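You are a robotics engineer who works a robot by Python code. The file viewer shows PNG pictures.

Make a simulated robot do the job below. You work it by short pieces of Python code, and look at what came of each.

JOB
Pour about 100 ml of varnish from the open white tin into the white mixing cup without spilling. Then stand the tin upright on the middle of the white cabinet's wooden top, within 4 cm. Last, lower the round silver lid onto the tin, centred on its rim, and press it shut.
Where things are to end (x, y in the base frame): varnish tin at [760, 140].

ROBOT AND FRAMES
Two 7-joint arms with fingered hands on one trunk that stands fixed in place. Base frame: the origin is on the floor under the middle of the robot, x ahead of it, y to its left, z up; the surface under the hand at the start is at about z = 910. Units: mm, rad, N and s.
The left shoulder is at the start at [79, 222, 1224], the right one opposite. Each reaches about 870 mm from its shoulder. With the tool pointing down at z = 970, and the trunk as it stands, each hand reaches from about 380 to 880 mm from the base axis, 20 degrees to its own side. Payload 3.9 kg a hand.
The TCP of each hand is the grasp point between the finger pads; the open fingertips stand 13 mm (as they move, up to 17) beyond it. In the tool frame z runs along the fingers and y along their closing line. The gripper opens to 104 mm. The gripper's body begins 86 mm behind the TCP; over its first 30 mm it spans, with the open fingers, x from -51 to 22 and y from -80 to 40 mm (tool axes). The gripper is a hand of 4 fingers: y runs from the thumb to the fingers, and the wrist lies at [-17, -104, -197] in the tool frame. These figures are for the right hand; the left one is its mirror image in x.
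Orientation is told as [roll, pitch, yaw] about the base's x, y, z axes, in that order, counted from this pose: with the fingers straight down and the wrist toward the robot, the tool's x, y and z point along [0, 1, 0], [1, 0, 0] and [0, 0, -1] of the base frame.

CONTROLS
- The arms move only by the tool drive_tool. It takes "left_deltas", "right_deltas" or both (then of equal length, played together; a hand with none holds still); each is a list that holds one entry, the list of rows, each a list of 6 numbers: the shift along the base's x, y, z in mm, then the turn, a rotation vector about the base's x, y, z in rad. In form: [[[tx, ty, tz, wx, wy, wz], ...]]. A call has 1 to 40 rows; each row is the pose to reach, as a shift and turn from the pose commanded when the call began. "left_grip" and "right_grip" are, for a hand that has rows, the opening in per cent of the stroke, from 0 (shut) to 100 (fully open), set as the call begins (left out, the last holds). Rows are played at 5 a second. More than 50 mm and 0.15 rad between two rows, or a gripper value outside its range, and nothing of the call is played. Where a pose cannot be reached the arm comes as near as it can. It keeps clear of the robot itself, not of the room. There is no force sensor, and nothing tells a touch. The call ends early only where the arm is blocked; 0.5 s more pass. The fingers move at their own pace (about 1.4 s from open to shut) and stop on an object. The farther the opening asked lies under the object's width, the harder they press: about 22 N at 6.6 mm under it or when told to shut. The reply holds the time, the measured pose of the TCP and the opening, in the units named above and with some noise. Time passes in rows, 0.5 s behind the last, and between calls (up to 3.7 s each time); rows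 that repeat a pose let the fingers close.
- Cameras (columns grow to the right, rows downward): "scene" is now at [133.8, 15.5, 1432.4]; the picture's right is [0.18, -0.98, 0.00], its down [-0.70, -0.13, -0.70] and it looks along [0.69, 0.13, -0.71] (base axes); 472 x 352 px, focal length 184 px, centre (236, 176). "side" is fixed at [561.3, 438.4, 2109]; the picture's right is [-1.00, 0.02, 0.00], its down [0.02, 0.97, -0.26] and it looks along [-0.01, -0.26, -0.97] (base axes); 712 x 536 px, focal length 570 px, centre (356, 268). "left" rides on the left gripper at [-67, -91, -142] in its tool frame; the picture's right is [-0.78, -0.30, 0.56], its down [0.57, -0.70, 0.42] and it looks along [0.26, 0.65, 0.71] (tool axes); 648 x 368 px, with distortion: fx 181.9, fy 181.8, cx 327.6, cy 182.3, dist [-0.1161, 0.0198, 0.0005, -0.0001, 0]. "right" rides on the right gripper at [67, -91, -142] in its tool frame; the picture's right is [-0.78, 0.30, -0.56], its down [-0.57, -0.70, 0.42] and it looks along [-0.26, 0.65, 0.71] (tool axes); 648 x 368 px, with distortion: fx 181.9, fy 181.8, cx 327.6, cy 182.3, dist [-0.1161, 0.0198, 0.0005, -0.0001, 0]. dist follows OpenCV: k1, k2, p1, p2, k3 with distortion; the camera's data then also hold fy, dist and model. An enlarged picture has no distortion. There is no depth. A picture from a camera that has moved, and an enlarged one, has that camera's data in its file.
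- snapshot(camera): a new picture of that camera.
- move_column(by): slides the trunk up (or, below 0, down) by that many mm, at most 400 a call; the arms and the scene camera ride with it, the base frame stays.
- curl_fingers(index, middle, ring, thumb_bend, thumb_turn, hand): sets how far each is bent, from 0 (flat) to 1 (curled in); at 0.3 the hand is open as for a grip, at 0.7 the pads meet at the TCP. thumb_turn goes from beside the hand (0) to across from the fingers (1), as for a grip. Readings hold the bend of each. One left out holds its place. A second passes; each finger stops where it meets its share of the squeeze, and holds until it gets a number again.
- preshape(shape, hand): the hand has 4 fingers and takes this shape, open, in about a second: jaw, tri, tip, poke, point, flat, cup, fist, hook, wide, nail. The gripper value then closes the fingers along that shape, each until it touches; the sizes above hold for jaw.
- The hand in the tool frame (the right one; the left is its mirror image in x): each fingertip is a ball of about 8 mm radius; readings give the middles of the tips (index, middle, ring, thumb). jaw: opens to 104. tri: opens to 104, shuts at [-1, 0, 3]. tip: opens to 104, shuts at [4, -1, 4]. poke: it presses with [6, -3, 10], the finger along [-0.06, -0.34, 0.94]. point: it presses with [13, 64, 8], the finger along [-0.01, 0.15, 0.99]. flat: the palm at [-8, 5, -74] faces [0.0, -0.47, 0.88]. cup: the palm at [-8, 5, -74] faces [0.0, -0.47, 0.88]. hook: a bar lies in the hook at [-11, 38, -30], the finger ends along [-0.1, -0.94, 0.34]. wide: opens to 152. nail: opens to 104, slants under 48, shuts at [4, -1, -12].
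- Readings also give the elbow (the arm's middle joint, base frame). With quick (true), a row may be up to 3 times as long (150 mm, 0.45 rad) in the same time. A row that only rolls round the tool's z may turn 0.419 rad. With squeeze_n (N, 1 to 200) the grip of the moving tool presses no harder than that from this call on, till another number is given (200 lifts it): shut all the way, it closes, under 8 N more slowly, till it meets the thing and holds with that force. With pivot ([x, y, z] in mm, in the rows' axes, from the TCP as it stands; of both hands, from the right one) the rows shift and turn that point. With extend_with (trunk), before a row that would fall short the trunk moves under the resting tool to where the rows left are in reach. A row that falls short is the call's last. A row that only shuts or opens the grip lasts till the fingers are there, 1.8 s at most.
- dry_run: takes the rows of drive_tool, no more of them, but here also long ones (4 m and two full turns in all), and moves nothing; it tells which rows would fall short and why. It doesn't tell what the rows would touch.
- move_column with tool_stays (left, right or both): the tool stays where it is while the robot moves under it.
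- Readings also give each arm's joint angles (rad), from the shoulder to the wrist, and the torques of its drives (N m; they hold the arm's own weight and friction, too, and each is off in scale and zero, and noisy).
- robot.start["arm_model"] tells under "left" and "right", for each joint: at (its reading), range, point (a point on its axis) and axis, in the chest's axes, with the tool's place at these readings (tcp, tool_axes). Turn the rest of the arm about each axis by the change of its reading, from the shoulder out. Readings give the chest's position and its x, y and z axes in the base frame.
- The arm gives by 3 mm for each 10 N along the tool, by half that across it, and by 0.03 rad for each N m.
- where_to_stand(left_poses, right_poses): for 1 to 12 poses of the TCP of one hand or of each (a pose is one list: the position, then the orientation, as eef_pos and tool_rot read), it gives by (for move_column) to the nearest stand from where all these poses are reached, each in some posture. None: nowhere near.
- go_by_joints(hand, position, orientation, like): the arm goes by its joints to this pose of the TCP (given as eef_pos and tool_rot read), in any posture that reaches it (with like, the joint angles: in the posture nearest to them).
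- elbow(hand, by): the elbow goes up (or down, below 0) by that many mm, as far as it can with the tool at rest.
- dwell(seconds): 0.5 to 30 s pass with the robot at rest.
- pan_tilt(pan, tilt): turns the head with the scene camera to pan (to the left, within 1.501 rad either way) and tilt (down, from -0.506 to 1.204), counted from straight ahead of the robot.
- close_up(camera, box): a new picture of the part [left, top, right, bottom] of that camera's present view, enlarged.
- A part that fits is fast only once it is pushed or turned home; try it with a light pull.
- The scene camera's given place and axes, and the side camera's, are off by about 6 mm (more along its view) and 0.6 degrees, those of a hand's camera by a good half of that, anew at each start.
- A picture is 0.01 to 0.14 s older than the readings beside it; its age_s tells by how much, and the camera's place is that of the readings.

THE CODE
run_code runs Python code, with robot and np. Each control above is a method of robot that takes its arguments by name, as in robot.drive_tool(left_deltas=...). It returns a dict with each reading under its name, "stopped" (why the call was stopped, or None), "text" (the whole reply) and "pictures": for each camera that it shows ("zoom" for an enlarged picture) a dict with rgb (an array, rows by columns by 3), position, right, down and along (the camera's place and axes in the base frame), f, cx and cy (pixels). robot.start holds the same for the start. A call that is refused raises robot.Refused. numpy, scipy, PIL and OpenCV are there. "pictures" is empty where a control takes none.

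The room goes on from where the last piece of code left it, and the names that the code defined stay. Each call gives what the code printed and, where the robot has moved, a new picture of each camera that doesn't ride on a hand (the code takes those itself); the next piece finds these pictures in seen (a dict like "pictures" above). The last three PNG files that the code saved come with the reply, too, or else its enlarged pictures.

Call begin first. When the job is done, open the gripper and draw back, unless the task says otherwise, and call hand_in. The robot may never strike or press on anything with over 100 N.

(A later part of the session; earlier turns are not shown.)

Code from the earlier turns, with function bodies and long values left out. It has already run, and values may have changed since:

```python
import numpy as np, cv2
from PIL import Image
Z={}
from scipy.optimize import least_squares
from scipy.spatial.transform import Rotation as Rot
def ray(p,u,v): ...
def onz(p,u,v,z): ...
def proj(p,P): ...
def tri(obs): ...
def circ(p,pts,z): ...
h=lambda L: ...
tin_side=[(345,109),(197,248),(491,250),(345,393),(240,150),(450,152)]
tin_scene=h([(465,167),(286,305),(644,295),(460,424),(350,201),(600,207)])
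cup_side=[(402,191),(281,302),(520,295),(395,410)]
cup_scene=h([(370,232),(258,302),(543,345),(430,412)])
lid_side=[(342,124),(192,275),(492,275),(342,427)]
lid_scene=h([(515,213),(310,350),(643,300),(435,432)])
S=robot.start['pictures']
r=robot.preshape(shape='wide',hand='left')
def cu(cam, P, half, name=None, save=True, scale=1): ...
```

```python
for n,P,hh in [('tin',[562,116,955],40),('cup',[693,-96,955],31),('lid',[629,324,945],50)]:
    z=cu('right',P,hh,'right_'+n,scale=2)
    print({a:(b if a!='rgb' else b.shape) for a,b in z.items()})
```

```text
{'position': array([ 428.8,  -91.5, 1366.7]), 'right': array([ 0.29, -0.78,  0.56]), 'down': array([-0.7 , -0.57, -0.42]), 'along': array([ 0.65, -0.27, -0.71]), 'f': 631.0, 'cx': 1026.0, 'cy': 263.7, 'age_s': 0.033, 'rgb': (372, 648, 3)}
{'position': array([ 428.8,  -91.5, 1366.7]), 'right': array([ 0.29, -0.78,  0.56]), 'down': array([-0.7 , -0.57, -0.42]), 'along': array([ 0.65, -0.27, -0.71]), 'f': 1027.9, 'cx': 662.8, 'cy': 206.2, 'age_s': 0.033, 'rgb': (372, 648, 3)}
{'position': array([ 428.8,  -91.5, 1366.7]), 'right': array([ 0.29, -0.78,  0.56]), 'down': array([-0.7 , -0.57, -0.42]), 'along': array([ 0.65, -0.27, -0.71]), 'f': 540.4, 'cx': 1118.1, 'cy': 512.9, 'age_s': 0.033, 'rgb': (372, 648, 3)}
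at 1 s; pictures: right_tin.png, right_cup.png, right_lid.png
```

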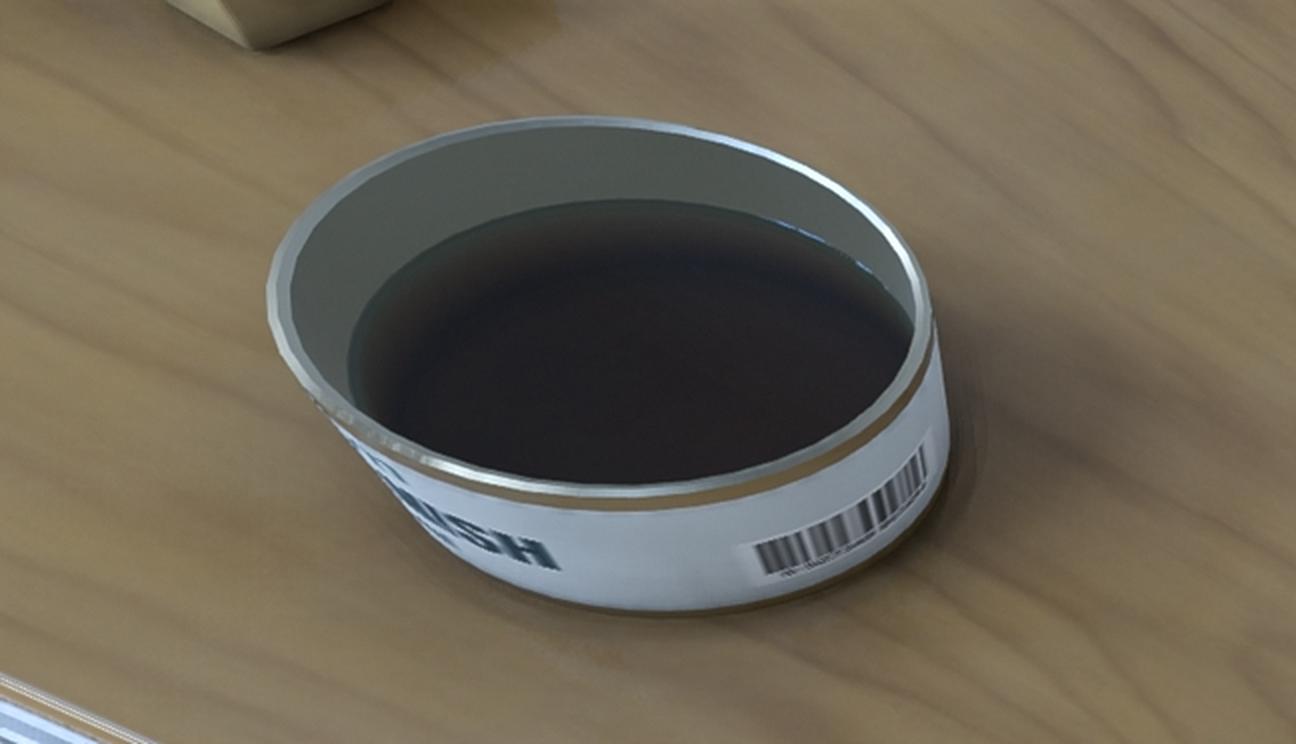

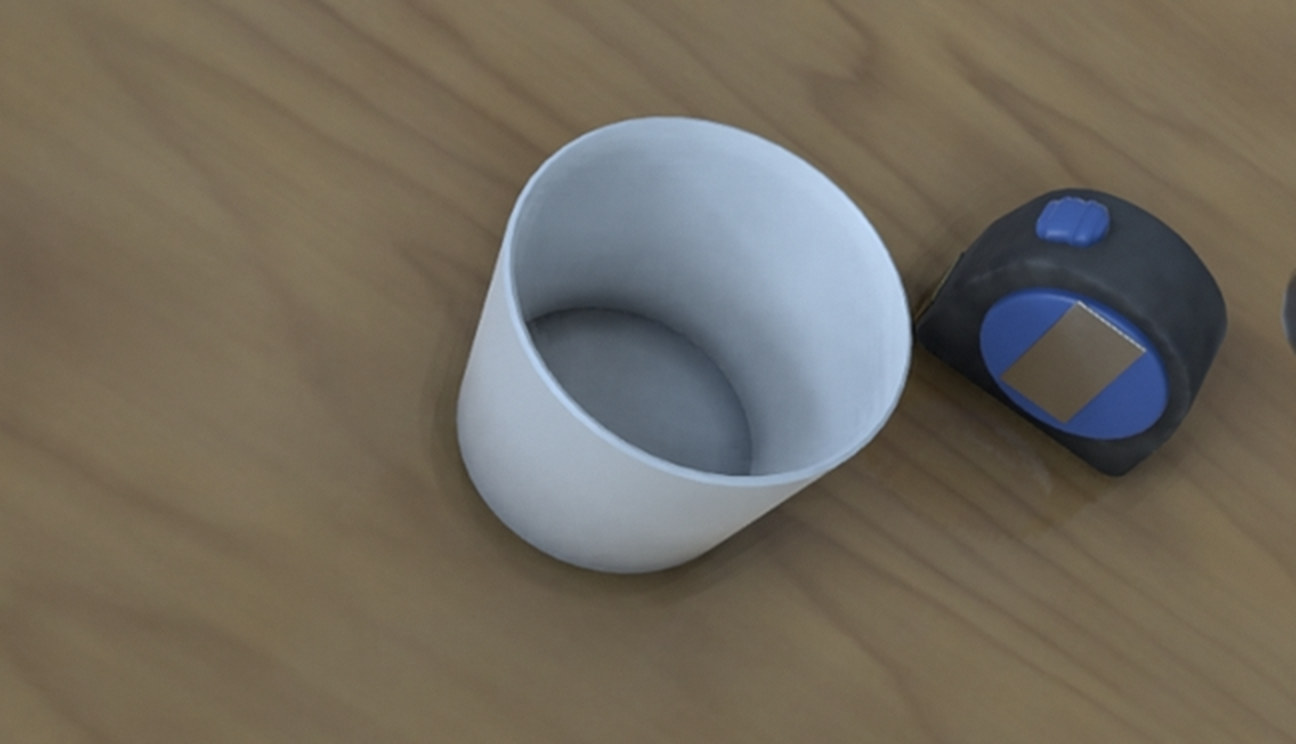

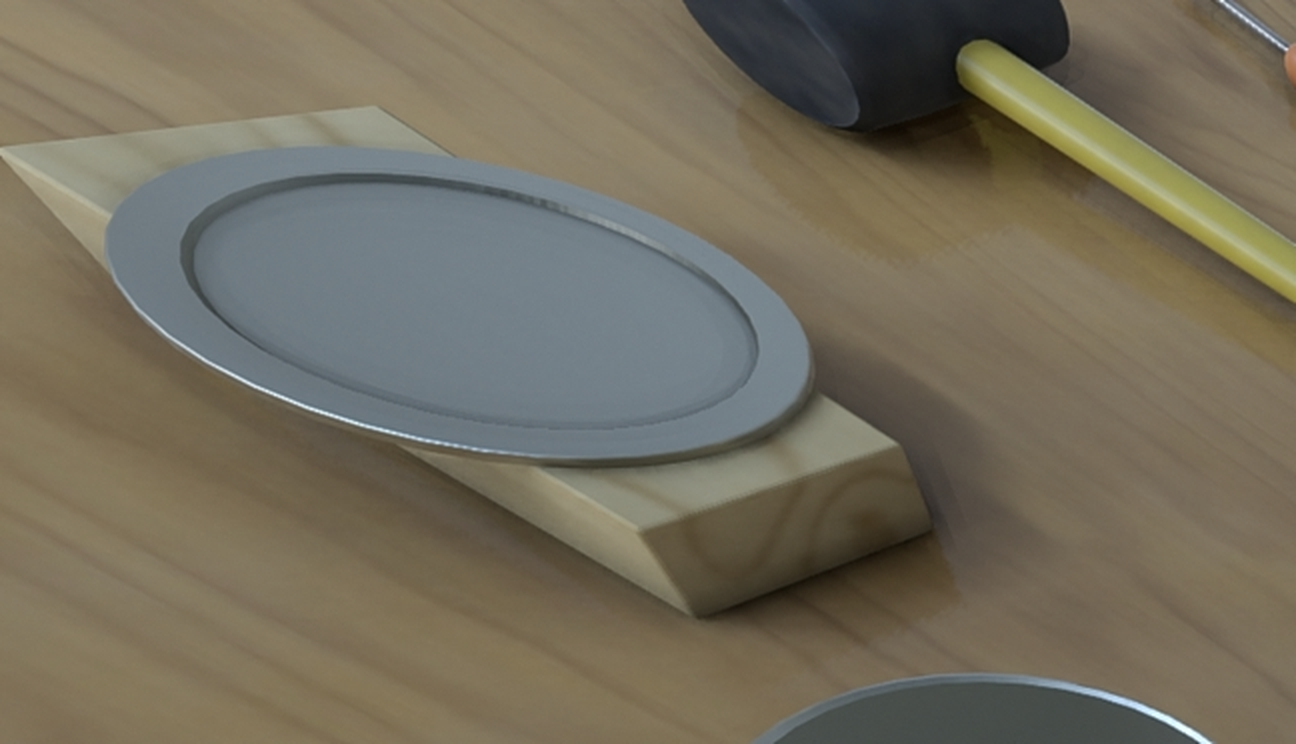

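```python
def corr(p,c):
    # c: 3 shift (cam axes), 3 rot (cam axes)
    R=np.c_[p['right'],p['down'],p['along']]
    U,_,Vt=np.linalg.svd(R);R=U@Vt
    R2=R@Rot.from_rotvec(c[3:]).as_matrix()
    q=dict(p);q['position']=np.array(p['position'])+R@c[:3];q['right'],q['down'],q['along']=R2.T
    return q
TH=np.linspace(0,2*np.pi,361)
def circ_res(p,pts,C,r,R=None):
    L=np.c_[r*np.cos(TH),r*np.sin(TH),0*TH]
    if R is not None: L=L@R.T
    uv=proj(p,L+np.array(C))
    out=[];cen=uv.mean(0)
    for q in np.array(pts,float):
        i=np.argmin(((uv[:-1]-q)**2).sum(1));a=uv[i-1 if i>0 else -2];b=uv[i+1]
        t=(b-a)/np.linalg.norm(b-a);n=np.array([t[1],-t[0]])
        if n@(uv[i]-cen)<0:n=-n
        out.append(n@(q-uv[i]))
    return np.array(out)
obsC={ # (image, circle): points
('side_tin','tinrim'):tin_side,('scene_tin','tinrim'):tin_scene,
('left_tin','tinrim'):h([(650,148),(324,350),(941,315),(620,531),(430,203),(850,199)]),
('right_tin','tinrim'):h([(575,116),(266,295),(933,315),(620,497),(380,157),(830,178)]),
('side_tin','tinbot'):[(345,435)],('scene_tin','tinbot'):h([(470,583)]),('left_tin','tinbot'):h([(610,652),(420,607)]),('right_tin','tinbot'):h([(680,618),(880,566)]),
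('side_tin','tinliq'):[(345,141),(260,172),(440,181)],('scene_tin','tinliq'):h([(468,242),(350,291),(590,286)]),
('left_tin','tinliq'):h([(610,226),(420,280),(800,277),(885,390)]),('right_tin','tinliq'):h([(630,198),(347,370),(450,237),(820,240)]),
('side_tin','tinin'):[(345,118),(204,248),(483,250),(345,383)],('left_tin','tinin'):h([(650,158),(335,350),(922,318),(620,517)]),('right_tin','tinin'):h([(575,126),(290,295),(916,315),(620,483)]),
('side_cup','cuprim'):cup_side,('scene_cup','cuprim'):cup_scene,
('left_cup','cuprim'):h([(835,117),(454,312),(984,190),(610,390),(600,172)]),
('right_cup','cuprim'):h([(668,116),(504,255),(912,335),(745,486),(830,180)]),
('side_cup','cupbot'):[(420,463)],('scene_cup','cupbot'):h([(370,554),(270,513)]),('left_cup','cupbot'):h([(575,573),(760,520),(455,530)]),('right_cup','cupbot'):h([(628,574),(458,430),(510,525)]),
('side_cup','cupfloor'):[(420,299),(337,375),(490,333)],('right_cup','cupfloor'):h([(595,306),(752,445),(700,343),(535,318)]),
('side_lid','lid'):lid_side,('scene_lid','lid'):h([(515,213),(310,350),(643,300),(435,430)]),
('left_lid','lid'):h([(622,175),(390,395),(833,365),(600,570)]),('right_lid','lid'):h([(310,146),(105,240),(813,368),(580,459),(640,208)]),
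}
obsP={
'b1':[('side_lid',250,91),('scene_lid',703/2,284/2),('left_lid',762/2,131/2),('right_lid',900/2,444/2)],
'b2':[('side_lid',435,87),('scene_lid',641/2,418/2),('left_lid',932/2,320/2),('right_lid',640/2,531/2)],
'b3':[('side_lid',442,466),('scene_lid',247/2,369/2),('left_lid',441/2,616/2),('right_lid',-2/2,149/2)],
'b4':[('side_lid',251,469),('scene_lid',331/2,241/2),('left_lid',321/2,415/2),('right_lid',378/2,106/2)],
'b2b':[('scene_lid',656/2,498/2),('left_lid',953/2,378/2),('right_lid',697/2,617/2)],
}
cams=['side','scene','left','right']
names=['tx','ty','tz','tr','tri','tliq','z0','cx','cy','cz','cr','cbr','cfz','lx','ly','lz','lr']
x0=np.r_[np.zeros(24),562,116,990,53,50,963,910,693,-96,995,44.5,36,913,629,324,953,56,
  665,256,948,595,256,948,595,395,948,665,395,948,595,256,910]
def unpack(x):
    C={c:x[6*i:6*i+6]*np.r_[1,1,1,.001,.001,.001] for i,c in enumerate(cams)}
    g=dict(zip(names,x[24:41]));P=dict(zip(obsP,x[41:].reshape(-1,3)))
    return C,g,P
def res(x):
    C,g,P=unpack(x);r=[]
    cir={'tinrim':([g['tx'],g['ty'],g['tz']-1],g['tr']),'tinin':([g['tx'],g['ty'],g['tz']-0.5],g['tri']),'tinbot':([g['tx'],g['ty'],g['z0']],g['tr']-0.7),'tinliq':([g['tx'],g['ty'],g['tliq']],g['tri']+0.5),
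     'cuprim':([g['cx'],g['cy'],g['cz']],g['cr']),'cupbot':([g['cx'],g['cy'],g['z0']],g['cbr']),'cupfloor':([g['cx'],g['cy'],g['cfz']],g['cbr']-1.5),'lid':([g['lx'],g['ly'],g['lz']],g['lr'])}
    for (im,c),pts in obsC.items():
        r+=list(circ_res(corr(Z[im],C[im.split('_')[0]]),pts,*cir[c])/1.0)
    for k,ob in obsP.items():
        for im,u,v in ob: r+=list((proj(corr(Z[im],C[im.split('_')[0]]),P[k])[0]-[u,v])/1.5)
    r.append((P['b2b'][2]-g['z0'])/0.5)
    for i,c in enumerate(cams):
        s=np.array([4,4,7,7,7,7.])*(1 if i<2 else 0.55)
        r+=list(x[6*i:6*i+6]/s)
    r.append((g['z0']-910)/5)
    return np.array(r)
sol=least_squares(res,x0)
CC,G,PB=unpack(sol.x)
print(np.sqrt(np.mean(sol.fun**2)),np.abs(sol.fun).max())
sd=np.sqrt(np.diag(np.linalg.inv(sol.jac.T@sol.jac)))
for n,s in zip(names,sd[24:41]):print(n,round(G[n],1),round(s,1))
print(sol.x[:24].reshape(4,6));print(PB)
```

```text
0.7191924320517764 3.1882237315827164
tx 563.1 2.2
ty 119.0 1.6
tz 985.4 2.9
tr 53.0 0.3
tri 49.9 0.3
tliq 953.3 3.0
z0 910.3 3.2
cx 695.9 2.7
cy -96.6 2.1
cz 985.6 3.0
cr 44.9 0.3
cbr 34.7 0.4
cfz 916.3 3.5
lx 629.4 2.5
ly 329.2 2.0
lz 952.3 3.1
lr 55.7 0.3
[[ -2.21  -0.37  10.29   0.4   -0.53   4.7 ]
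 [ -4.2    0.08 -10.02  -6.2   -6.85   2.44]
 [ -1.28  -0.28   0.58  -1.98  -2.36  -1.28]
 [  0.86   1.43   1.52  -1.47   1.69  -2.63]]
{'b1': array([663.3 , 259.87, 948.64]), 'b2': array([594.35, 259.78, 948.4 ]), 'b3': array([594.68, 399.1 , 947.3 ]), 'b4': array([663.67, 398.98, 948.01]), 'b2b': array([594.97, 260.71, 910.41])}
at 1 s; pictures: none, as the robot has not moved
```

```python
R0=np.array([[0,1,0],[1,0,0],[0,0,-1.]])
def rpy2R(r): return Rot.from_euler('xyz',r).as_matrix()@R0
def R2rpy(R): return Rot.from_matrix(R@R0.T).as_euler('xyz')
last=dict(r)if False else robot.dwell(seconds=0.5)
CMD={'left':[np.array([480.3,394.3,1282.8]),R0.copy()],'right':[np.array([518.0,-159.3,1225.9]),R0.copy()]}
def meas(hand,r=None):
    r=r or last
    return np.array(r[hand+'_eef_pos']),rpy2R(r[hand+'_tool_rot'])
def rows_for(hand,poses):
    p0,Rc=CMD[hand]
    return [list(map(float,np.r_[np.array(p)-p0,Rot.from_matrix(R@Rc.T).as_rotvec()])) for p,R in poses]
def interp(p0,Ra,p1,Rb,step=25,astep=0.08,ease=True,n=None):
    w=Rot.from_matrix(Rb@Ra.T).as_rotvec();d=np.array(p1)-p0
    if n is None: n=int(np.ceil(max(np.linalg.norm(d)/step,np.linalg.norm(w)/astep,1)*(1.5 if ease else 1)))
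    s=np.arange(1,n+1)/n
    if ease: s=s*s*(3-2*s)
    return [(p0+d*k,Rot.from_rotvec(w*k).as_matrix()@Ra) for k in s]
def play(hand,poses,grip=None,quiet=False,**kw):
    global last
    for i in range(0,len(poses),40):
        ch=poses[i:i+40]
        a={hand+'_deltas':[rows_for(hand,ch)]}
        if grip is not None: a[hand+'_grip']=grip
        last=robot.drive_tool(**a,**kw)
        if last['stopped']:
            print('STOPPED',last['stopped']);print(last['text']);CMD[hand]=list(meas(hand));return False
        CMD[hand]=[np.array(ch[-1][0],float),ch[-1][1]]
    if not quiet: rep(hand)
    return True
def rep(hand):
    p,R=meas(hand)
    print(hand,'t',last['t'],'pos',p,'err',p-CMD[hand][0],'roterr(deg)',np.degrees(Rot.from_matrix(R@CMD[hand][1].T).as_rotvec()),'open',last[hand+'_opening'],'q',np.array(last[hand+'_joint angles']),'elbow',last[hand+'_elbow'])
def move(hand,p,R=None,grip=None,step=25,astep=0.08,n=None,quiet=False,**kw):
    if R is None:R=CMD[hand][1]
    return play(hand,interp(*CMD[hand],np.array(p,float),R,step,astep,n=n),grip,quiet,**kw)
def dry(hand,poses):
    r=robot.dry_run(**{hand+'_deltas':[rows_for(hand,poses)]});print(r['text'])
def sideR(az,pitch):
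    a,p=np.radians([az,pitch])
    z=np.array([np.cos(a)*np.cos(p),np.sin(a)*np.cos(p),-np.sin(p)]);y=np.array([-np.sin(a),np.cos(a),0])
    return np.c_[np.cross(y,z),y,z]
dry('right',[(np.array([590,-290,1090.]),R0)])
Rg=sideR(-55,15)
dry('left',[(np.array([563,200,1200.]),Rg),(np.array([563,119,1100.]),Rg),(np.array([565,116,962.]),Rg),(np.array([565,116,1060.]),Rg),(np.array([650,-30,1060.]),Rg),(np.array([650,-30,1060.]),sideR(-55,65)),(np.array([650,-30,1060.]),Rg),(np.array([760,140,1060.]),Rg),(np.array([760,140,962.]),Rg)])
move('right',[590,-290,1090])
print(last['text'])
```

```text
every row is in reach
right fingertips at the last pose, as now bent (base frame): [[649.0, -278.0, 1086.0], [650.0, -301.0, 1085.0], [649.0, -325.0, 1089.0], [530.0, -290.0, 1088.0]]
every row is in reach
left fingertips at the last pose, as now bent (base frame): [[822.0, 194.0, 980.0], [820.0, 200.0, 955.0], [813.0, 208.0, 931.0], [683.0, 102.0, 966.0]]
right t 4.4 pos [ 590.1 -290.5 1088.1] err [ 0.1 -0.5 -1.9] roterr(deg) [ 0.06  0.06 -0.  ] open 103.2 q [ 0.81  1.45 -0.56  1.74 -1.84  1.2  -2.64] elbow [197.6, -489.8, 1234.3]
t: 4.4
left_eef_pos: [480.4, 394.3, 1282.6]
left_tool_rot: [-0.001, -0.001, 0.001]
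left_opening: 151.6
left_shape: wide
left_bend: [0.14, 0.16, 0.12, 0.0, 0.96]
left_fingertips: [[-14.4, 83.1, -13.9], [10.7, 84.0, -13.5], [37.0, 84.1, -16.9], [0.2, -84.0, -14.1]]
left_joint angles: [0.431, 1.485, 0.37, 2.033, 1.51, -1.756, 0.545]
left_joint torques: [10.69, 12.94, 7.05, -1.55, -0.75, 0.49, 0.01]
left_elbow: [144.9, 504.8, 1231.2]
right_eef_pos: [590.1, -290.5, 1088.1]
right_tool_rot: [0.001, 0.001, 0.0]
right_opening: 103.2
right_shape: jaw
right_bend: [0.3, 0.3, 0.3, 0.3, 0.98]
right_fingertips: [[11.4, 59.2, 3.2], [-11.1, 60.0, 3.9], [-34.7, 61.0, -0.3], [-0.9, -59.4, 0.9]]
right_joint angles: [0.81, 1.447, -0.562, 1.744, -1.838, 1.197, -2.637]
right_joint torques: [13.32, 8.46, 9.68, 0.16, 0.45, -0.63, 0.12]
right_elbow: [197.6, -489.8, 1234.3]
right joints allow a turn about the tool's z of: [5.934, -0.175]
trunk travel left (down, up): [-675.0, 265.0]
chest position: [-0.3, 0.1, 1222.4]
chest axes: [[1.0, 0.0, -0.0001], [0.0, 1.0, 0.0001], [0.0001, -0.0001, 1.0]]
head pan, tilt: [0.182, 0.794]
at 4 s; pictures: scene, side
```

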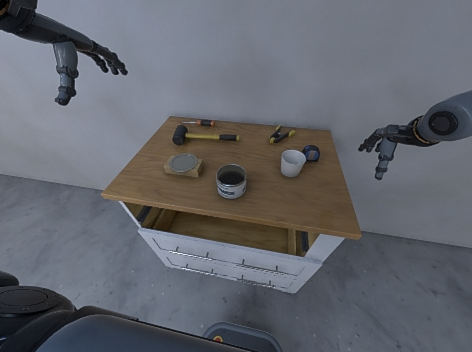

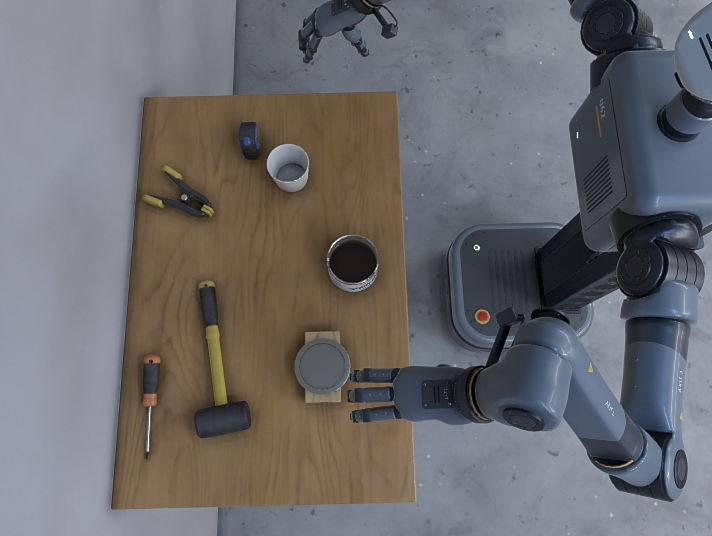

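```python
cupC=np.array([696,-96.6,950])
z=cu('right',cupC,42,'right_cup2',scale=2)
move('right',[730,-215,1110])
z=cu('right',cupC,42,'right_cup3',scale=2)
print(z['position'])
move('right',[590,-290,1090])
```

```text
right t 6.9 pos [ 728.7 -213.7 1109.2] err [-1.3  1.3 -0.8] roterr(deg) [0.06 0.17 0.11] open 103.6 q [ 1.24  0.93 -0.74  1.13 -2.05  1.28 -2.77] elbow [329.7, -383.1, 1220.3]
[ 639.2 -148.6 1253. ]
right t 9.3 pos [ 589.9 -290.  1088. ] err [-0.1  0.  -2. ] roterr(deg) [ 0.06  0.06 -0.  ] open 103.6 q [ 0.8   1.44 -0.55  1.74 -1.85  1.2  -2.64] elbow [200.4, -488.9, 1228.2]
at 9 s; pictures: scene, side, right_cup2.png, right_cup3.png
```

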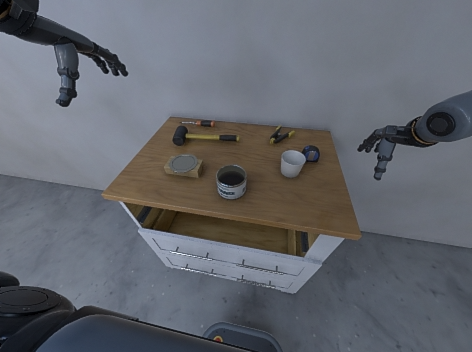

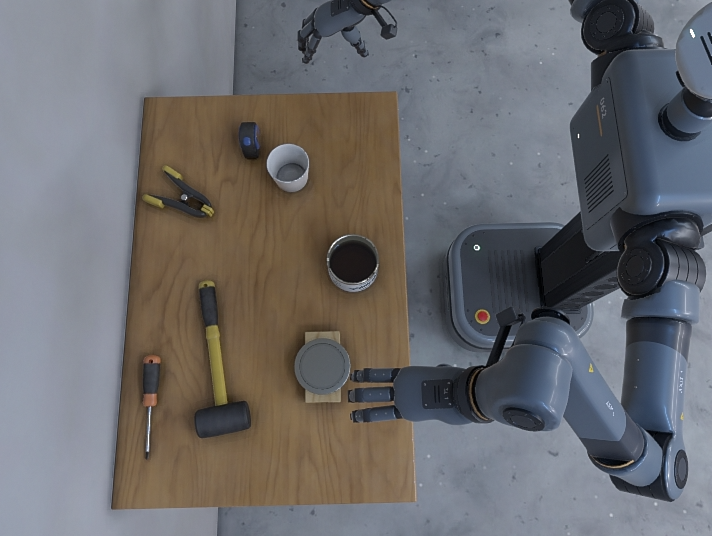

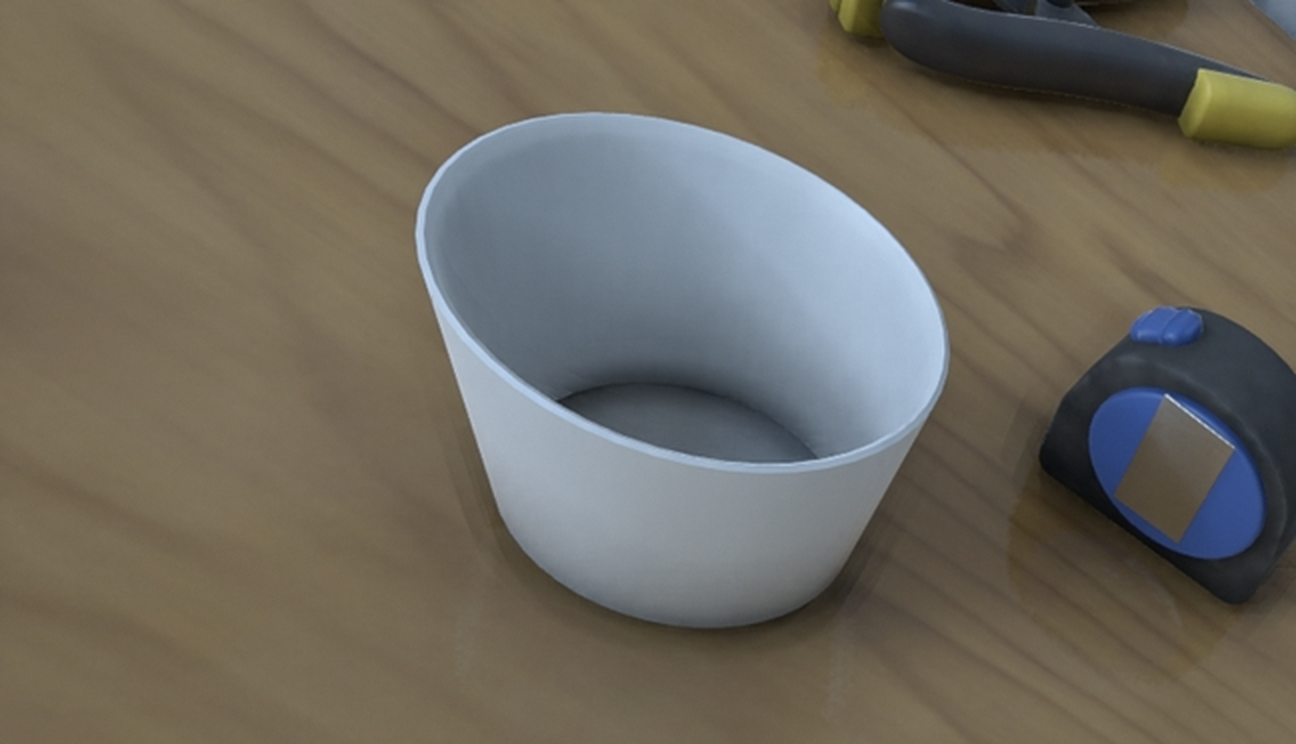

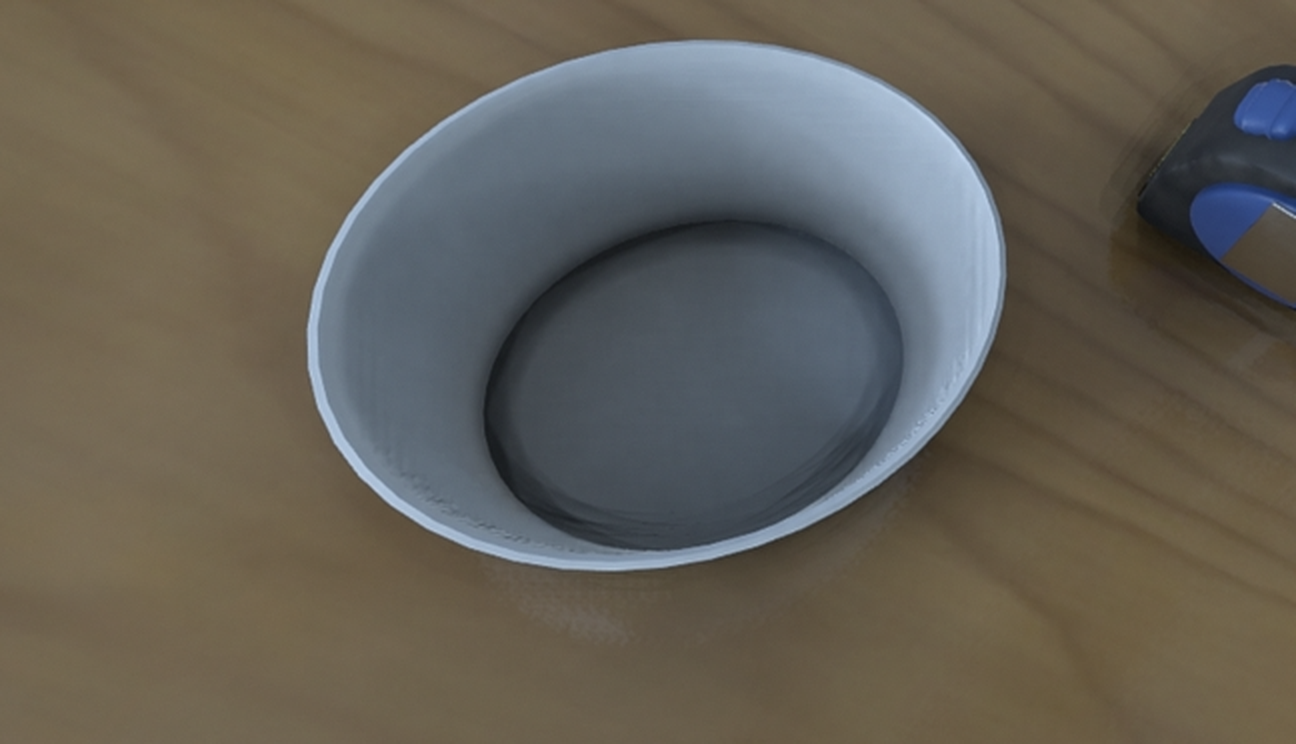

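```python
obsC.update({
('right_cup2','cuprim'):h([(600,112),(415,232),(950,355),(760,473),(820,177),(560,417)]),
('right_cup2','cupbot'):h([(712,629),(560,583),(810,603)]),
('right_cup2','cupfloor'):h([(648,383),(565,398),(750,407),(812,455)]),
('right_cup3','cuprim'):h([(712,40),(307,340),(1007,265),(610,572),(440,122),(930,112)]),
('right_cup3','cupfloor'):h([(728,220),(484,415),(904,350),(570,533),(560,278),(860,267)]),
('right_cup2','cupin'):h([(424,232),(760,464)]),('right_cup3','cupin'):h([(318,340),(610,561)]),('right_cup','cupin'):h([(511,255),(745,476)]),
})
names2=names+['cfr','cri']
def unpack(x):
    C={c:x[6*i:6*i+6]*np.r_[1,1,1,.001,.001,.001] for i,c in enumerate(cams)}
    g=dict(zip(names2,x[24:43]));P=dict(zip(obsP,x[43:58].reshape(-1,3)))
    return C,g,P
def res(x):
    C,g,P=unpack(x);r=[]
    cir={'tinrim':([g['tx'],g['ty'],g['tz']-1],g['tr']),'tinin':([g['tx'],g['ty'],g['tz']-0.5],g['tri']),'tinbot':([g['tx'],g['ty'],g['z0']],g['tr']-0.7),'tinliq':([g['tx'],g['ty'],g['tliq']],g['tri']+0.5),
     'cuprim':([g['cx'],g['cy'],g['cz']],g['cr']),'cupin':([g['cx'],g['cy'],g['cz']],g['cri']),'cupbot':([g['cx'],g['cy'],g['z0']],g['cbr']),'cupfloor':([g['cx'],g['cy'],g['cfz']],g['cfr']),'lid':([g['lx'],g['ly'],g['lz']],g['lr'])}
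    ex={'right_cup2':x[58:61],'right_cup3':x[61:64]}
    for (im,c),pts in obsC.items():
        q=corr(Z[im],C[im.split('_')[0]])
        if im in ex:q['position']=q['position']+ex[im]
        r+=list(circ_res(q,pts,*cir[c])/1.0)
    for k,ob in obsP.items():
        for im,u,v in ob: r+=list((proj(corr(Z[im],C[im.split('_')[0]]),P[k])[0]-[u,v])/1.5)
    r.append((P['b2b'][2]-g['z0'])/0.5)
    for i,c in enumerate(cams):
        s=np.array([4,4,7,7,7,7.])*(1 if i<2 else 0.55)
        r+=list(x[6*i:6*i+6]/s)
    r+=list(x[58:]/0.7)
    r.append((g['z0']-910)/5)
    return np.array(r)
sol2=least_squares(res,np.r_[sol.x[:41],33,43.5,sol.x[41:],np.zeros(6)])
CC,G,PB=unpack(sol2.x)
print(np.sqrt(np.mean(sol2.fun**2)),np.abs(sol2.fun).max())
sd=np.sqrt(np.diag(np.linalg.inv(sol2.jac.T@sol2.jac)))
for n,s in zip(names2,sd[24:43]):print(n,round(G[n],1),round(s,1))
print(sol2.x[:24].reshape(4,6),sol2.x[58:]);print(PB)
def cupV(z):
    hh=z-G['cfz'];r1=G['cfr'];r2=r1+(G['cri']-r1)*hh/(G['cz']-G['cfz'])
    return np.pi*hh*(r1*r1+r1*r2+r2*r2)/3000
print([(z,round(cupV(z),1)) for z in range(930,950,2)],cupV(G['cz']))
```

```text
0.7274499976246944 3.261726315090891
tx 562.7 2.0
ty 119.2 1.6
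tz 985.0 2.2
tr 53.1 0.2
tri 49.9 0.2
tliq 952.9 2.2
z0 910.0 2.3
cx 694.9 2.1
cy -97.1 1.7
cz 984.8 2.1
cr 44.9 0.1
cbr 35.3 0.4
cfz 913.5 2.4
lx 629.7 2.1
ly 329.2 1.7
lz 952.0 2.3
lr 55.8 0.2
cfr 33.7 0.2
cri 43.5 0.2
[[ -2.5   -1.69  10.38  -0.92   0.01   7.61]
 [ -5.12   0.19 -10.2   -6.93  -5.6    5.45]
 [ -1.32  -0.4    0.75  -0.87  -2.03   1.61]
 [  0.72   1.48   1.36  -5.48   1.03   0.  ]] [ 1.04 -0.34  0.37 -0.07  0.9  -0.05]
{'b1': array([663.41, 259.69, 948.19]), 'b2': array([594.41, 259.84, 948.1 ]), 'b3': array([595.19, 399.19, 947.1 ]), 'b4': array([664.25, 398.86, 947.64]), 'b2b': array([594.96, 260.79, 910.16])}
[(930, np.float64(62.7)), (932, np.float64(70.9)), (934, np.float64(79.2)), (936, np.float64(87.6)), (938, np.float64(96.2)), (940, np.float64(104.8)), (942, np.float64(113.7)), (944, np.float64(122.6)), (946, np.float64(131.7)), (948, np.float64(140.9))] 334.9636817692484
at 9 s; pictures: none, as the robot has not moved
```

```python
Rg=sideR(-55,15)
ps=interp(*CMD['left'],np.array([563,119,1130.]),Rg,step=25,astep=0.1)
print(len(ps));dry('left',ps[:40])
play('left',ps)
print(last['text'])
```

```text
22
every row is in reach
left fingertips at the last pose, as now bent (base frame): [[625.0, 173.0, 1148.0], [623.0, 179.0, 1123.0], [616.0, 187.0, 1099.0], [486.0, 81.0, 1134.0]]
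left t 14.1 pos [ 563.   116.7 1131.2] err [ 0.  -2.3  1.2] roterr(deg) [-0.3   0.14 -0.22] open 151.6 q [ 0.05  0.49 -0.33  2.39  0.06 -0.92  1.86] elbow [114.4, 350.6, 964.3]
t: 14.1
left_eef_pos: [563.0, 116.7, 1131.2]
left_tool_rot: [-1.312, 0.005, 0.607]
left_opening: 151.6
left_shape: wide
left_bend: [0.14, 0.16, 0.12, 0.0, 0.96]
left_fingertips: [[-14.4, 83.1, -13.9], [10.7, 84.0, -13.5], [37.0, 84.1, -16.9], [0.2, -84.0, -14.1]]
left_joint angles: [0.054, 0.489, -0.326, 2.389, 0.061, -0.916, 1.859]
left_joint torques: [9.85, 2.43, 4.06, 5.01, -0.87, 0.79, -0.12]
left_elbow: [114.4, 350.6, 964.3]
right_eef_pos: [590.0, -290.0, 1088.1]
right_tool_rot: [0.001, 0.001, 0.0]
right_opening: 103.6
right_shape: jaw
right_bend: [0.3, 0.3, 0.3, 0.3, 0.98]
right_fingertips: [[11.4, 59.2, 3.2], [-11.1, 60.0, 3.9], [-34.7, 61.0, -0.3], [-0.9, -59.4, 0.9]]
right_joint angles: [0.806, 1.435, -0.55, 1.738, -1.848, 1.208, -2.639]
right_joint torques: [12.75, 9.06, 9.98, 0.01, 0.46, -0.7, 0.07]
right_elbow: [201.8, -488.5, 1232.3]
left joints allow a turn about the tool's z of: [6.283, -1.571]
trunk travel left (down, up): [-675.0, 265.0]
chest position: [-0.0, 0.6, 1223.4]
chest axes: [[1.0, 0.0, -0.0001], [0.0, 1.0, 0.0001], [0.0001, -0.0001, 1.0]]
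head pan, tilt: [0.182, 0.794]
at 14 s; pictures: scene, side
```

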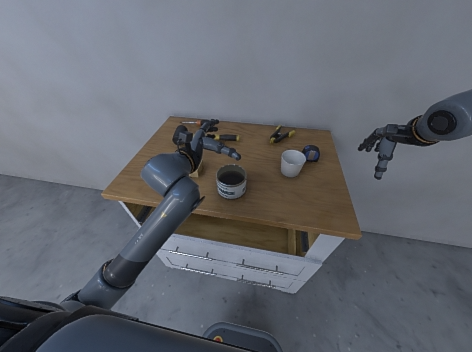

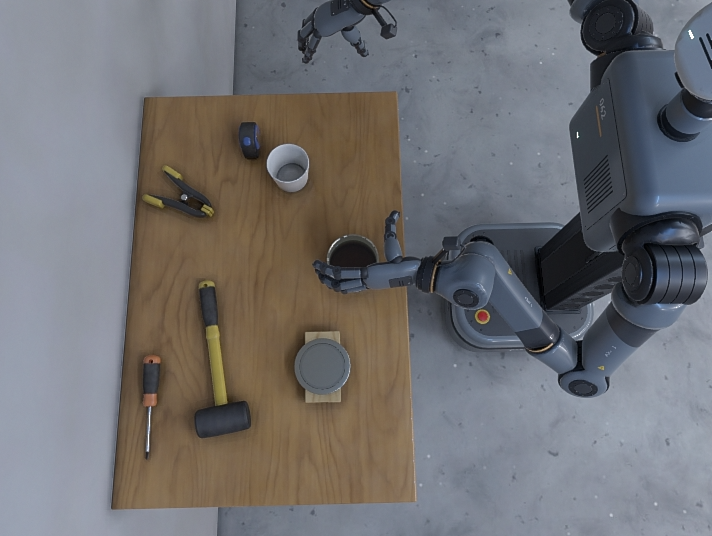

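```python
last=robot.move_column(by=110,tool_stays='both');print(last['stopped'],last['chest position']);rep('left');rep('right')
def overlay(z,cam,curves,name,scale=2):
    q=corr(z,CC[cam]);im=cv2.resize(z['rgb'],None,fx=scale,fy=scale,interpolation=cv2.INTER_CUBIC).copy()
    for L,col in curves:
        uv=(proj(q,L)*scale)
        if len(uv)<8:
            for a in uv: cv2.circle(im,tuple(int(round(k)) for k in a),4,col,1,cv2.LINE_AA)
        else: cv2.polylines(im,[np.round(uv*16).astype(np.int32)],False,col,1,cv2.LINE_AA,4)
    Image.fromarray(im).save(name)
def ring(C,r,R=None):
    L=np.c_[r*np.cos(TH),r*np.sin(TH),0*TH]
    return (L if R is None else L@R.T)+np.array(C)
def tips(hand):
    p,R=meas(hand);return np.array(last[hand+'_fingertips'])@R.T+p
p,R=meas('left')
z=cu('side',p+[-40,20,0],75);overlay(z,'side',[(ring(p-5*R[:,2],53),(255,0,0)),(tips('left'),(0,255,0)),([p],(255,255,0))],'a.png',1)
play('left',[tuple(CMD['left'])]*3,grip=70)
print(last['left_fingertips'],last['left_bend'])
p,R=meas('left')
z=cu('side',p+[-40,20,0],75);overlay(z,'side',[(ring(p-5*R[:,2],53),(255,0,0)),(tips('left'),(0,255,0)),([p],(255,255,0))],'b.png',1)
play('left',[tuple(CMD['left'])]*3,grip=100)
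```

```text
None [0.6, -0.4, 1332.0]
left t 16.3 pos [ 562.7  116.5 1130.2] err [-0.3 -2.5  0.2] roterr(deg) [-0.21  0.2  -0.34] open 151.6 q [-0.14  0.4  -0.39  2.2  -0.09 -0.58  1.82] elbow [53.5, 326.3, 1062.9]
right t 16.3 pos [ 592.3 -289.3 1087.4] err [ 2.3  0.7 -2.6] roterr(deg) [ 0.06  0.17 -0.  ] open 103.6 q [ 0.66  1.37 -0.64  1.74 -2.01  1.01 -2.57] elbow [198.8, -488.4, 1303.8]
left t 18.0 pos [ 562.9  118.2 1130.4] err [-0.1 -0.8  0.4] roterr(deg) [-0.21  0.2  -0.34] open 106.6 q [-0.14  0.4  -0.39  2.2  -0.09 -0.58  1.82] elbow [53.5, 326.3, 1062.9]
[[-11.3, 60.7, 2.2], [11.0, 61.0, 3.0], [34.5, 61.0, -0.8], [0.0, -61.2, 1.1]] [0.29, 0.29, 0.29, 0.36, 0.97]
left t 19.6 pos [ 562.9  118.2 1130.4] err [-0.1 -0.8  0.4] roterr(deg) [-0.21  0.2  -0.34] open 151.9 q [-0.14  0.4  -0.39  2.2  -0.09 -0.58  1.82] elbow [53.5, 326.3, 1062.9]
at 20 s; pictures: scene, side, a.png, b.png
```

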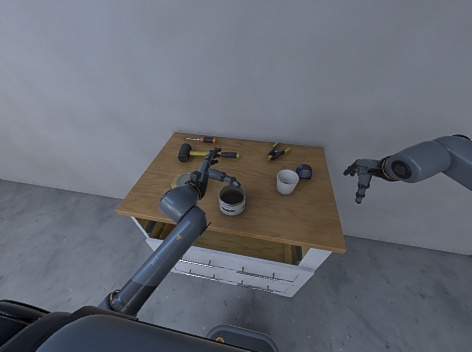

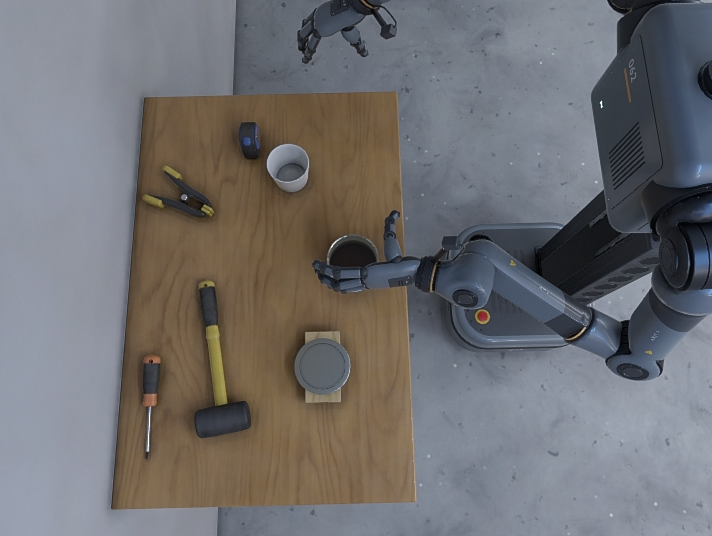

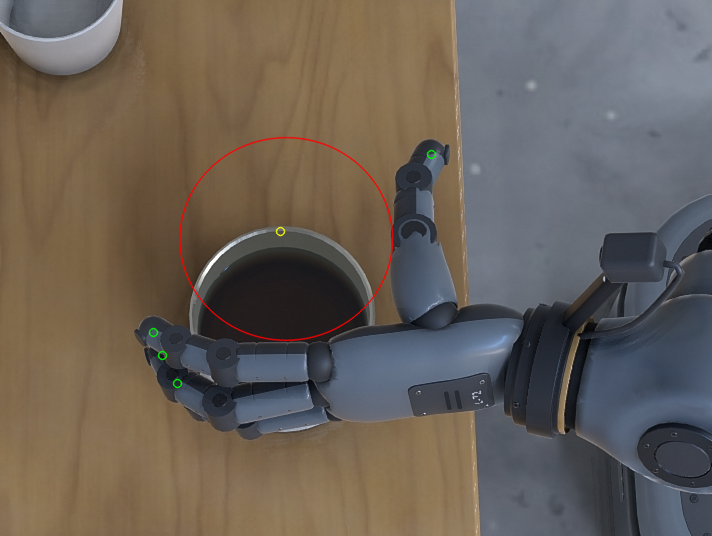

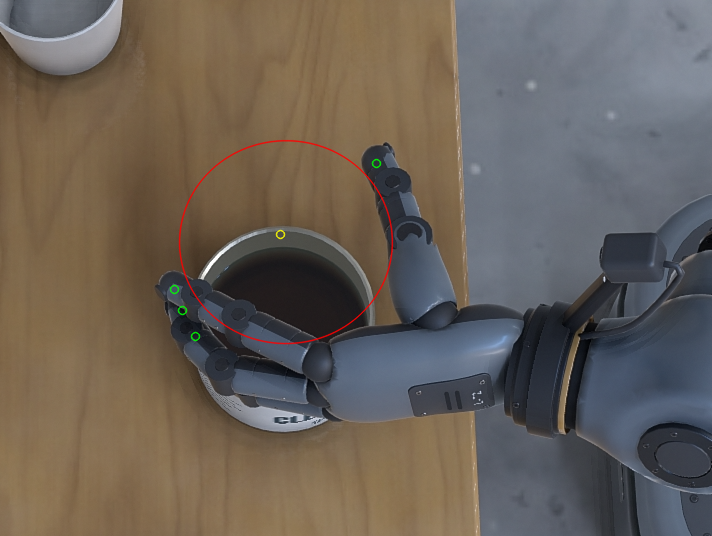

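```python
# hold the hand so that the side camera looks along the tool's x axis
pw=np.array([563,119,1200.])
v=pw-np.array(Z['side_tin']['position']);v/=np.linalg.norm(v)
a=np.radians(-55);zz=np.array([np.cos(a),np.sin(a),0]);zz-=v*(zz@v);zz/=np.linalg.norm(zz)
Rv=np.c_[v,np.cross(zz,v),zz]
move('left',pw,Rv,grip=72)
play('left',[tuple(CMD['left'])]*3)
def toolview(name,xt=-11):
    p,R=meas('left');z=cu('side',p+R@[0,0,-35],52);q=corr(z,CC['side'])
    s=6;ys=np.arange(-100,100,1/s);zs=np.arange(40,-110,-1/s)
    Y,Zz=np.meshgrid(ys,zs);P=p+np.c_[np.full(Y.size,xt),Y.ravel(),Zz.ravel()]@R.T
    uv=proj(q,P).astype(np.float32)
    im=cv2.remap(z['rgb'],uv[:,0].reshape(Y.shape),uv[:,1].reshape(Y.shape),cv2.INTER_CUBIC)
    im=np.clip(255*(im/255.)**0.7,0,255).astype(np.uint8).copy()
    for y in range(-100,100,10):
        for k in range(-110,41,10): cv2.circle(im,((y+100)*s,(40-k)*s),2 if (y%50 or k%50) else 4,(255,255,0),-1)
    for t in last['left_fingertips']: cv2.circle(im,(int((t[1]+100)*s),int((40-t[2])*s)),8*s,(0,255,0),1,cv2.LINE_AA)
    Image.fromarray(im).save(name)
toolview('a.png');print(last['left_fingertips'],last['left_bend'],last['left_opening'])
play('left',[tuple(CMD['left'])]*3,grip=85)
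toolview('b.png');print(last['left_fingertips'],last['left_bend'],last['left_opening'])
```

```text
left t 22.2 pos [ 563.6  117.1 1202.1] err [ 0.6 -1.9  2.1] roterr(deg) [-0.05  0.15 -0.23] open 110.3 q [-0.21  0.08 -0.34  2.19 -0.04 -0.31  1.94] elbow [34.3, 235.4, 1044.2]
left t 22.8 pos [ 563.6  117.2 1201.9] err [ 0.6 -1.8  1.9] roterr(deg) [-0.05  0.15 -0.23] open 110.3 q [-0.21  0.08 -0.34  2.19 -0.04 -0.31  1.94] elbow [34.3, 235.4, 1044.2]
[[-12.6, 60.9, 0.2], [11.4, 63.1, 2.4], [34.6, 62.5, -1.3], [-0.1, -62.3, 0.3]] [0.3, 0.29, 0.28, 0.4, 0.97] 110.3
left t 24.0 pos [ 563.7  117.2 1201.8] err [ 0.7 -1.8  1.8] roterr(deg) [-0.05  0.15 -0.23] open 128.1 q [-0.21  0.08 -0.34  2.19 -0.04 -0.31  1.94] elbow [34.3, 235.4, 1044.2]
[[-14.4, 70.5, -5.4], [10.9, 72.5, -2.4], [35.7, 72.3, -8.8], [0.0, -71.9, -4.9]] [0.23, 0.23, 0.21, 0.0, 0.97] 128.1
at 24 s; pictures: scene, side, a.png, b.png
```

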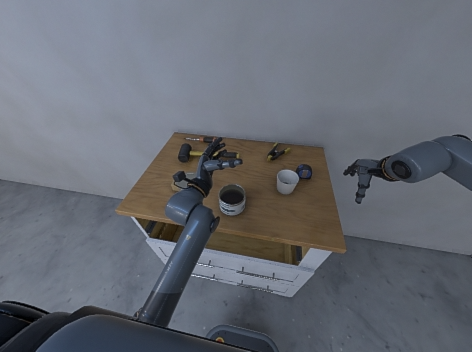

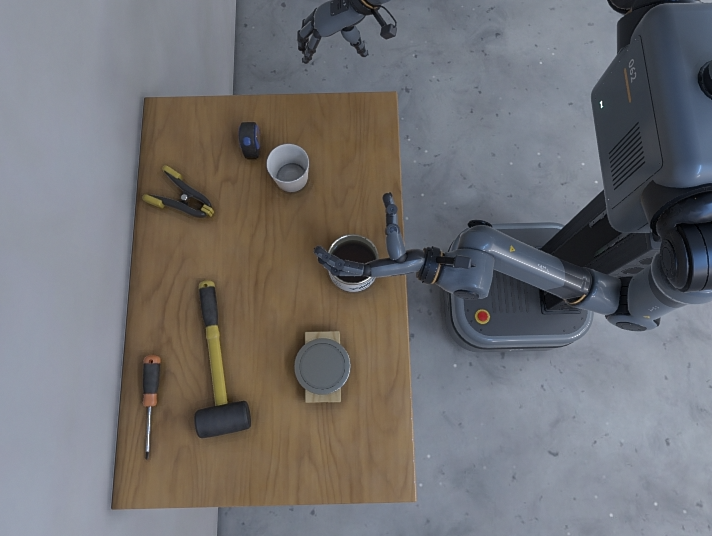

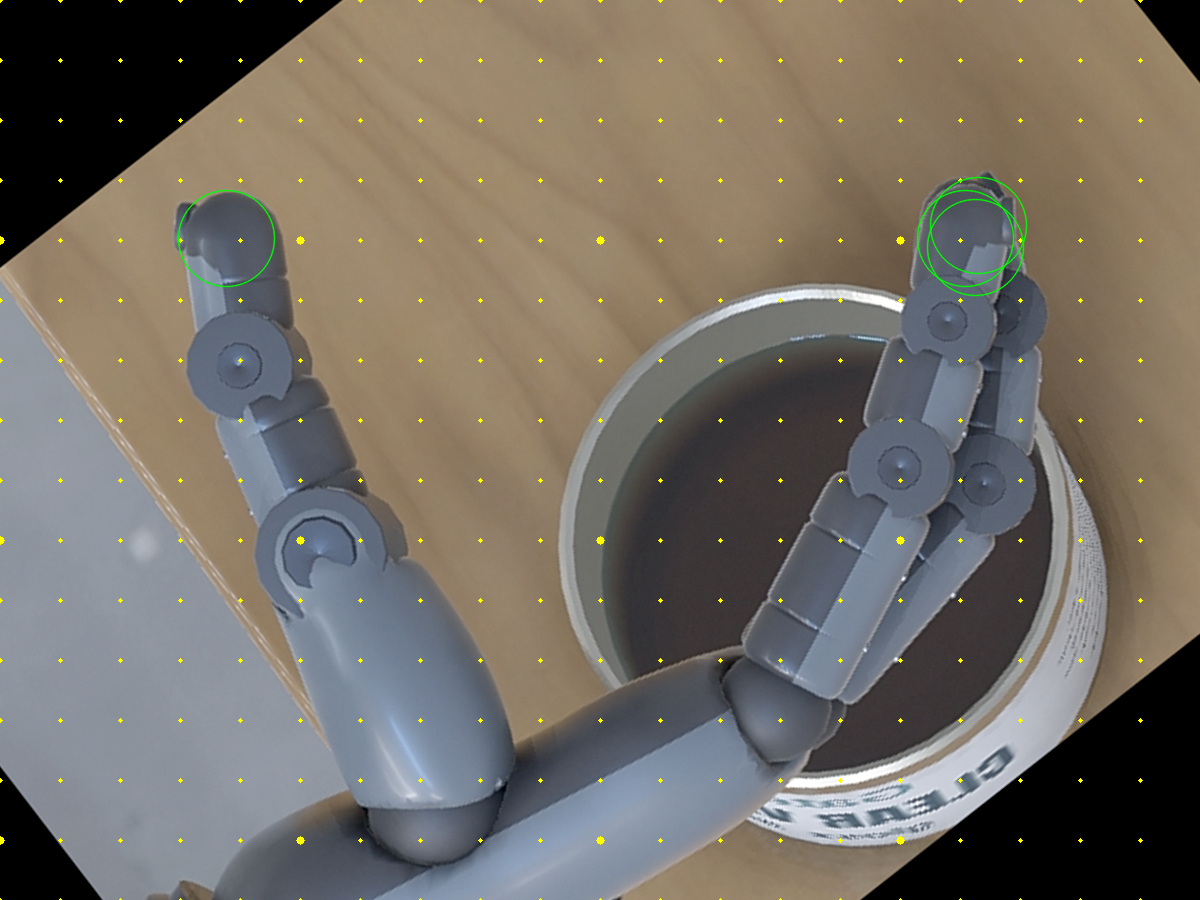

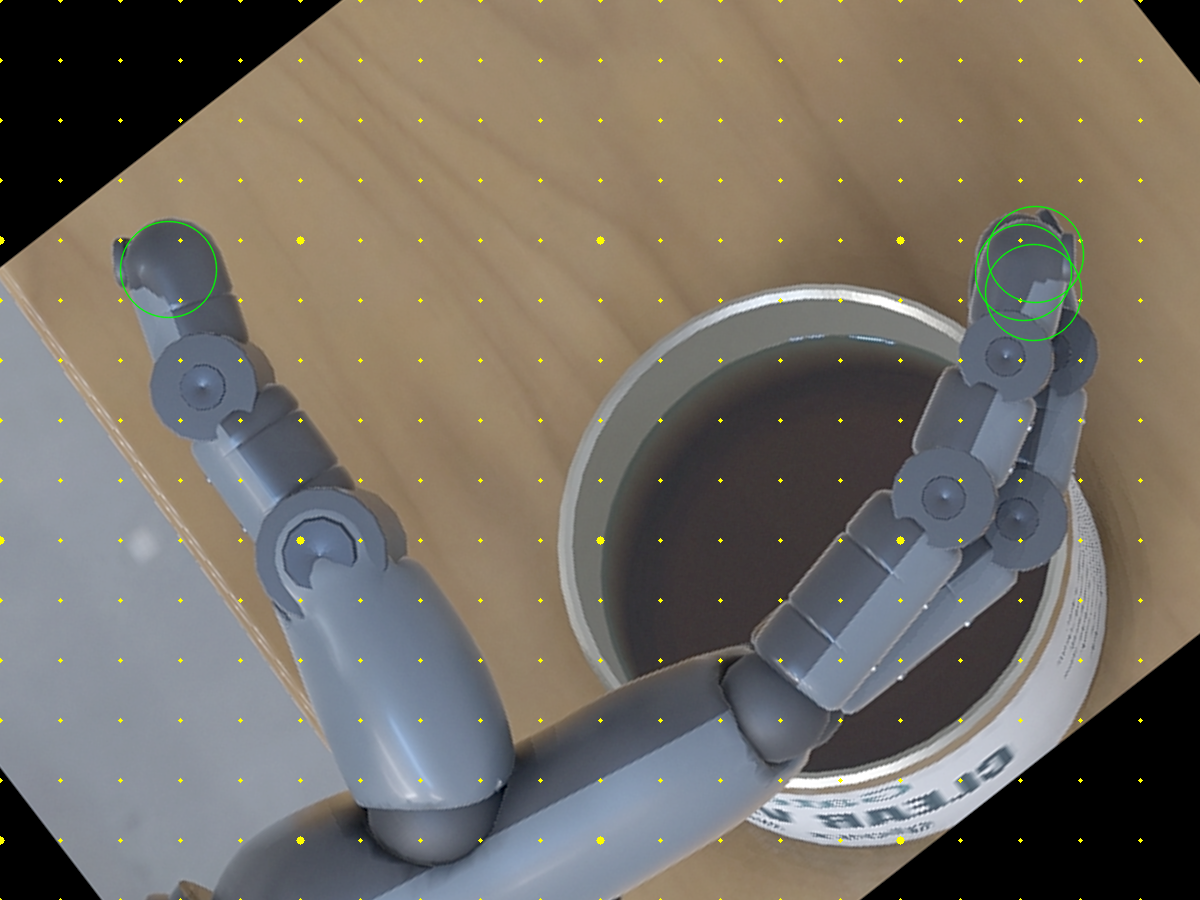

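```python
tin0=np.array([562.7,119.2])
zh=np.array([np.cos(np.radians(-55)),np.sin(np.radians(-55))])
pg=np.r_[tin0-3*zh,960.]
move('left',np.r_[pg[:2]-8*zh,1050],Rg,grip=100)
play('left',[tuple(CMD['left'])]*2)
print(tips('left'))
z=cu('side',[540,130,990],75);Image.fromarray(z['rgb']).save('a.png')
z=cu('right',[540,130,990],60);Image.fromarray(z['rgb']).resize((1296,744)).save('b.png')
```

```text
left t 26.5 pos [ 557.3  126.7 1051.7] err [ 0.91 -1.51  1.7 ] roterr(deg) [-0.21  0.2   0.07] open 152.1 q [-0.24  0.33 -0.39  2.03 -0.14 -0.34  1.77] elbow [19.1, 304.1, 1055.7]
left t 27.0 pos [ 557.4  125.9 1052.1] err [ 1.01 -2.31  2.1 ] roterr(deg) [-0.21  0.2   0.07] open 152.1 q [-0.24  0.33 -0.39  2.03 -0.14 -0.34  1.77] elbow [24.0, 304.7, 1057.5]
[[ 618.71  181.97 1070.27]
 [ 617.62  186.26 1044.66]
 [ 610.73  195.68 1020.35]
 [ 480.18   88.7  1056.24]]
Traceback (most recent call last):
  File "code14", line 9, in <module>
    z=cu('right',[540,130,990],60);Image.fromarray(z['rgb']).resize((1296,744)).save('b.png')
  File "code5", line 8, in cu
    z=robot.close_up(camera=cam,box=[int(round(b)) for b in box])['pictures']['zoom']
      ~~~~~~~~~~~~~~^^^^^^^^^^^^^^^^^^^^^^^^^^^^^^^^^^^^^^^^^^^^^
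Refused: -2373 is not a number from 0 to 648
at 27 s; pictures: scene, side, a.png
```

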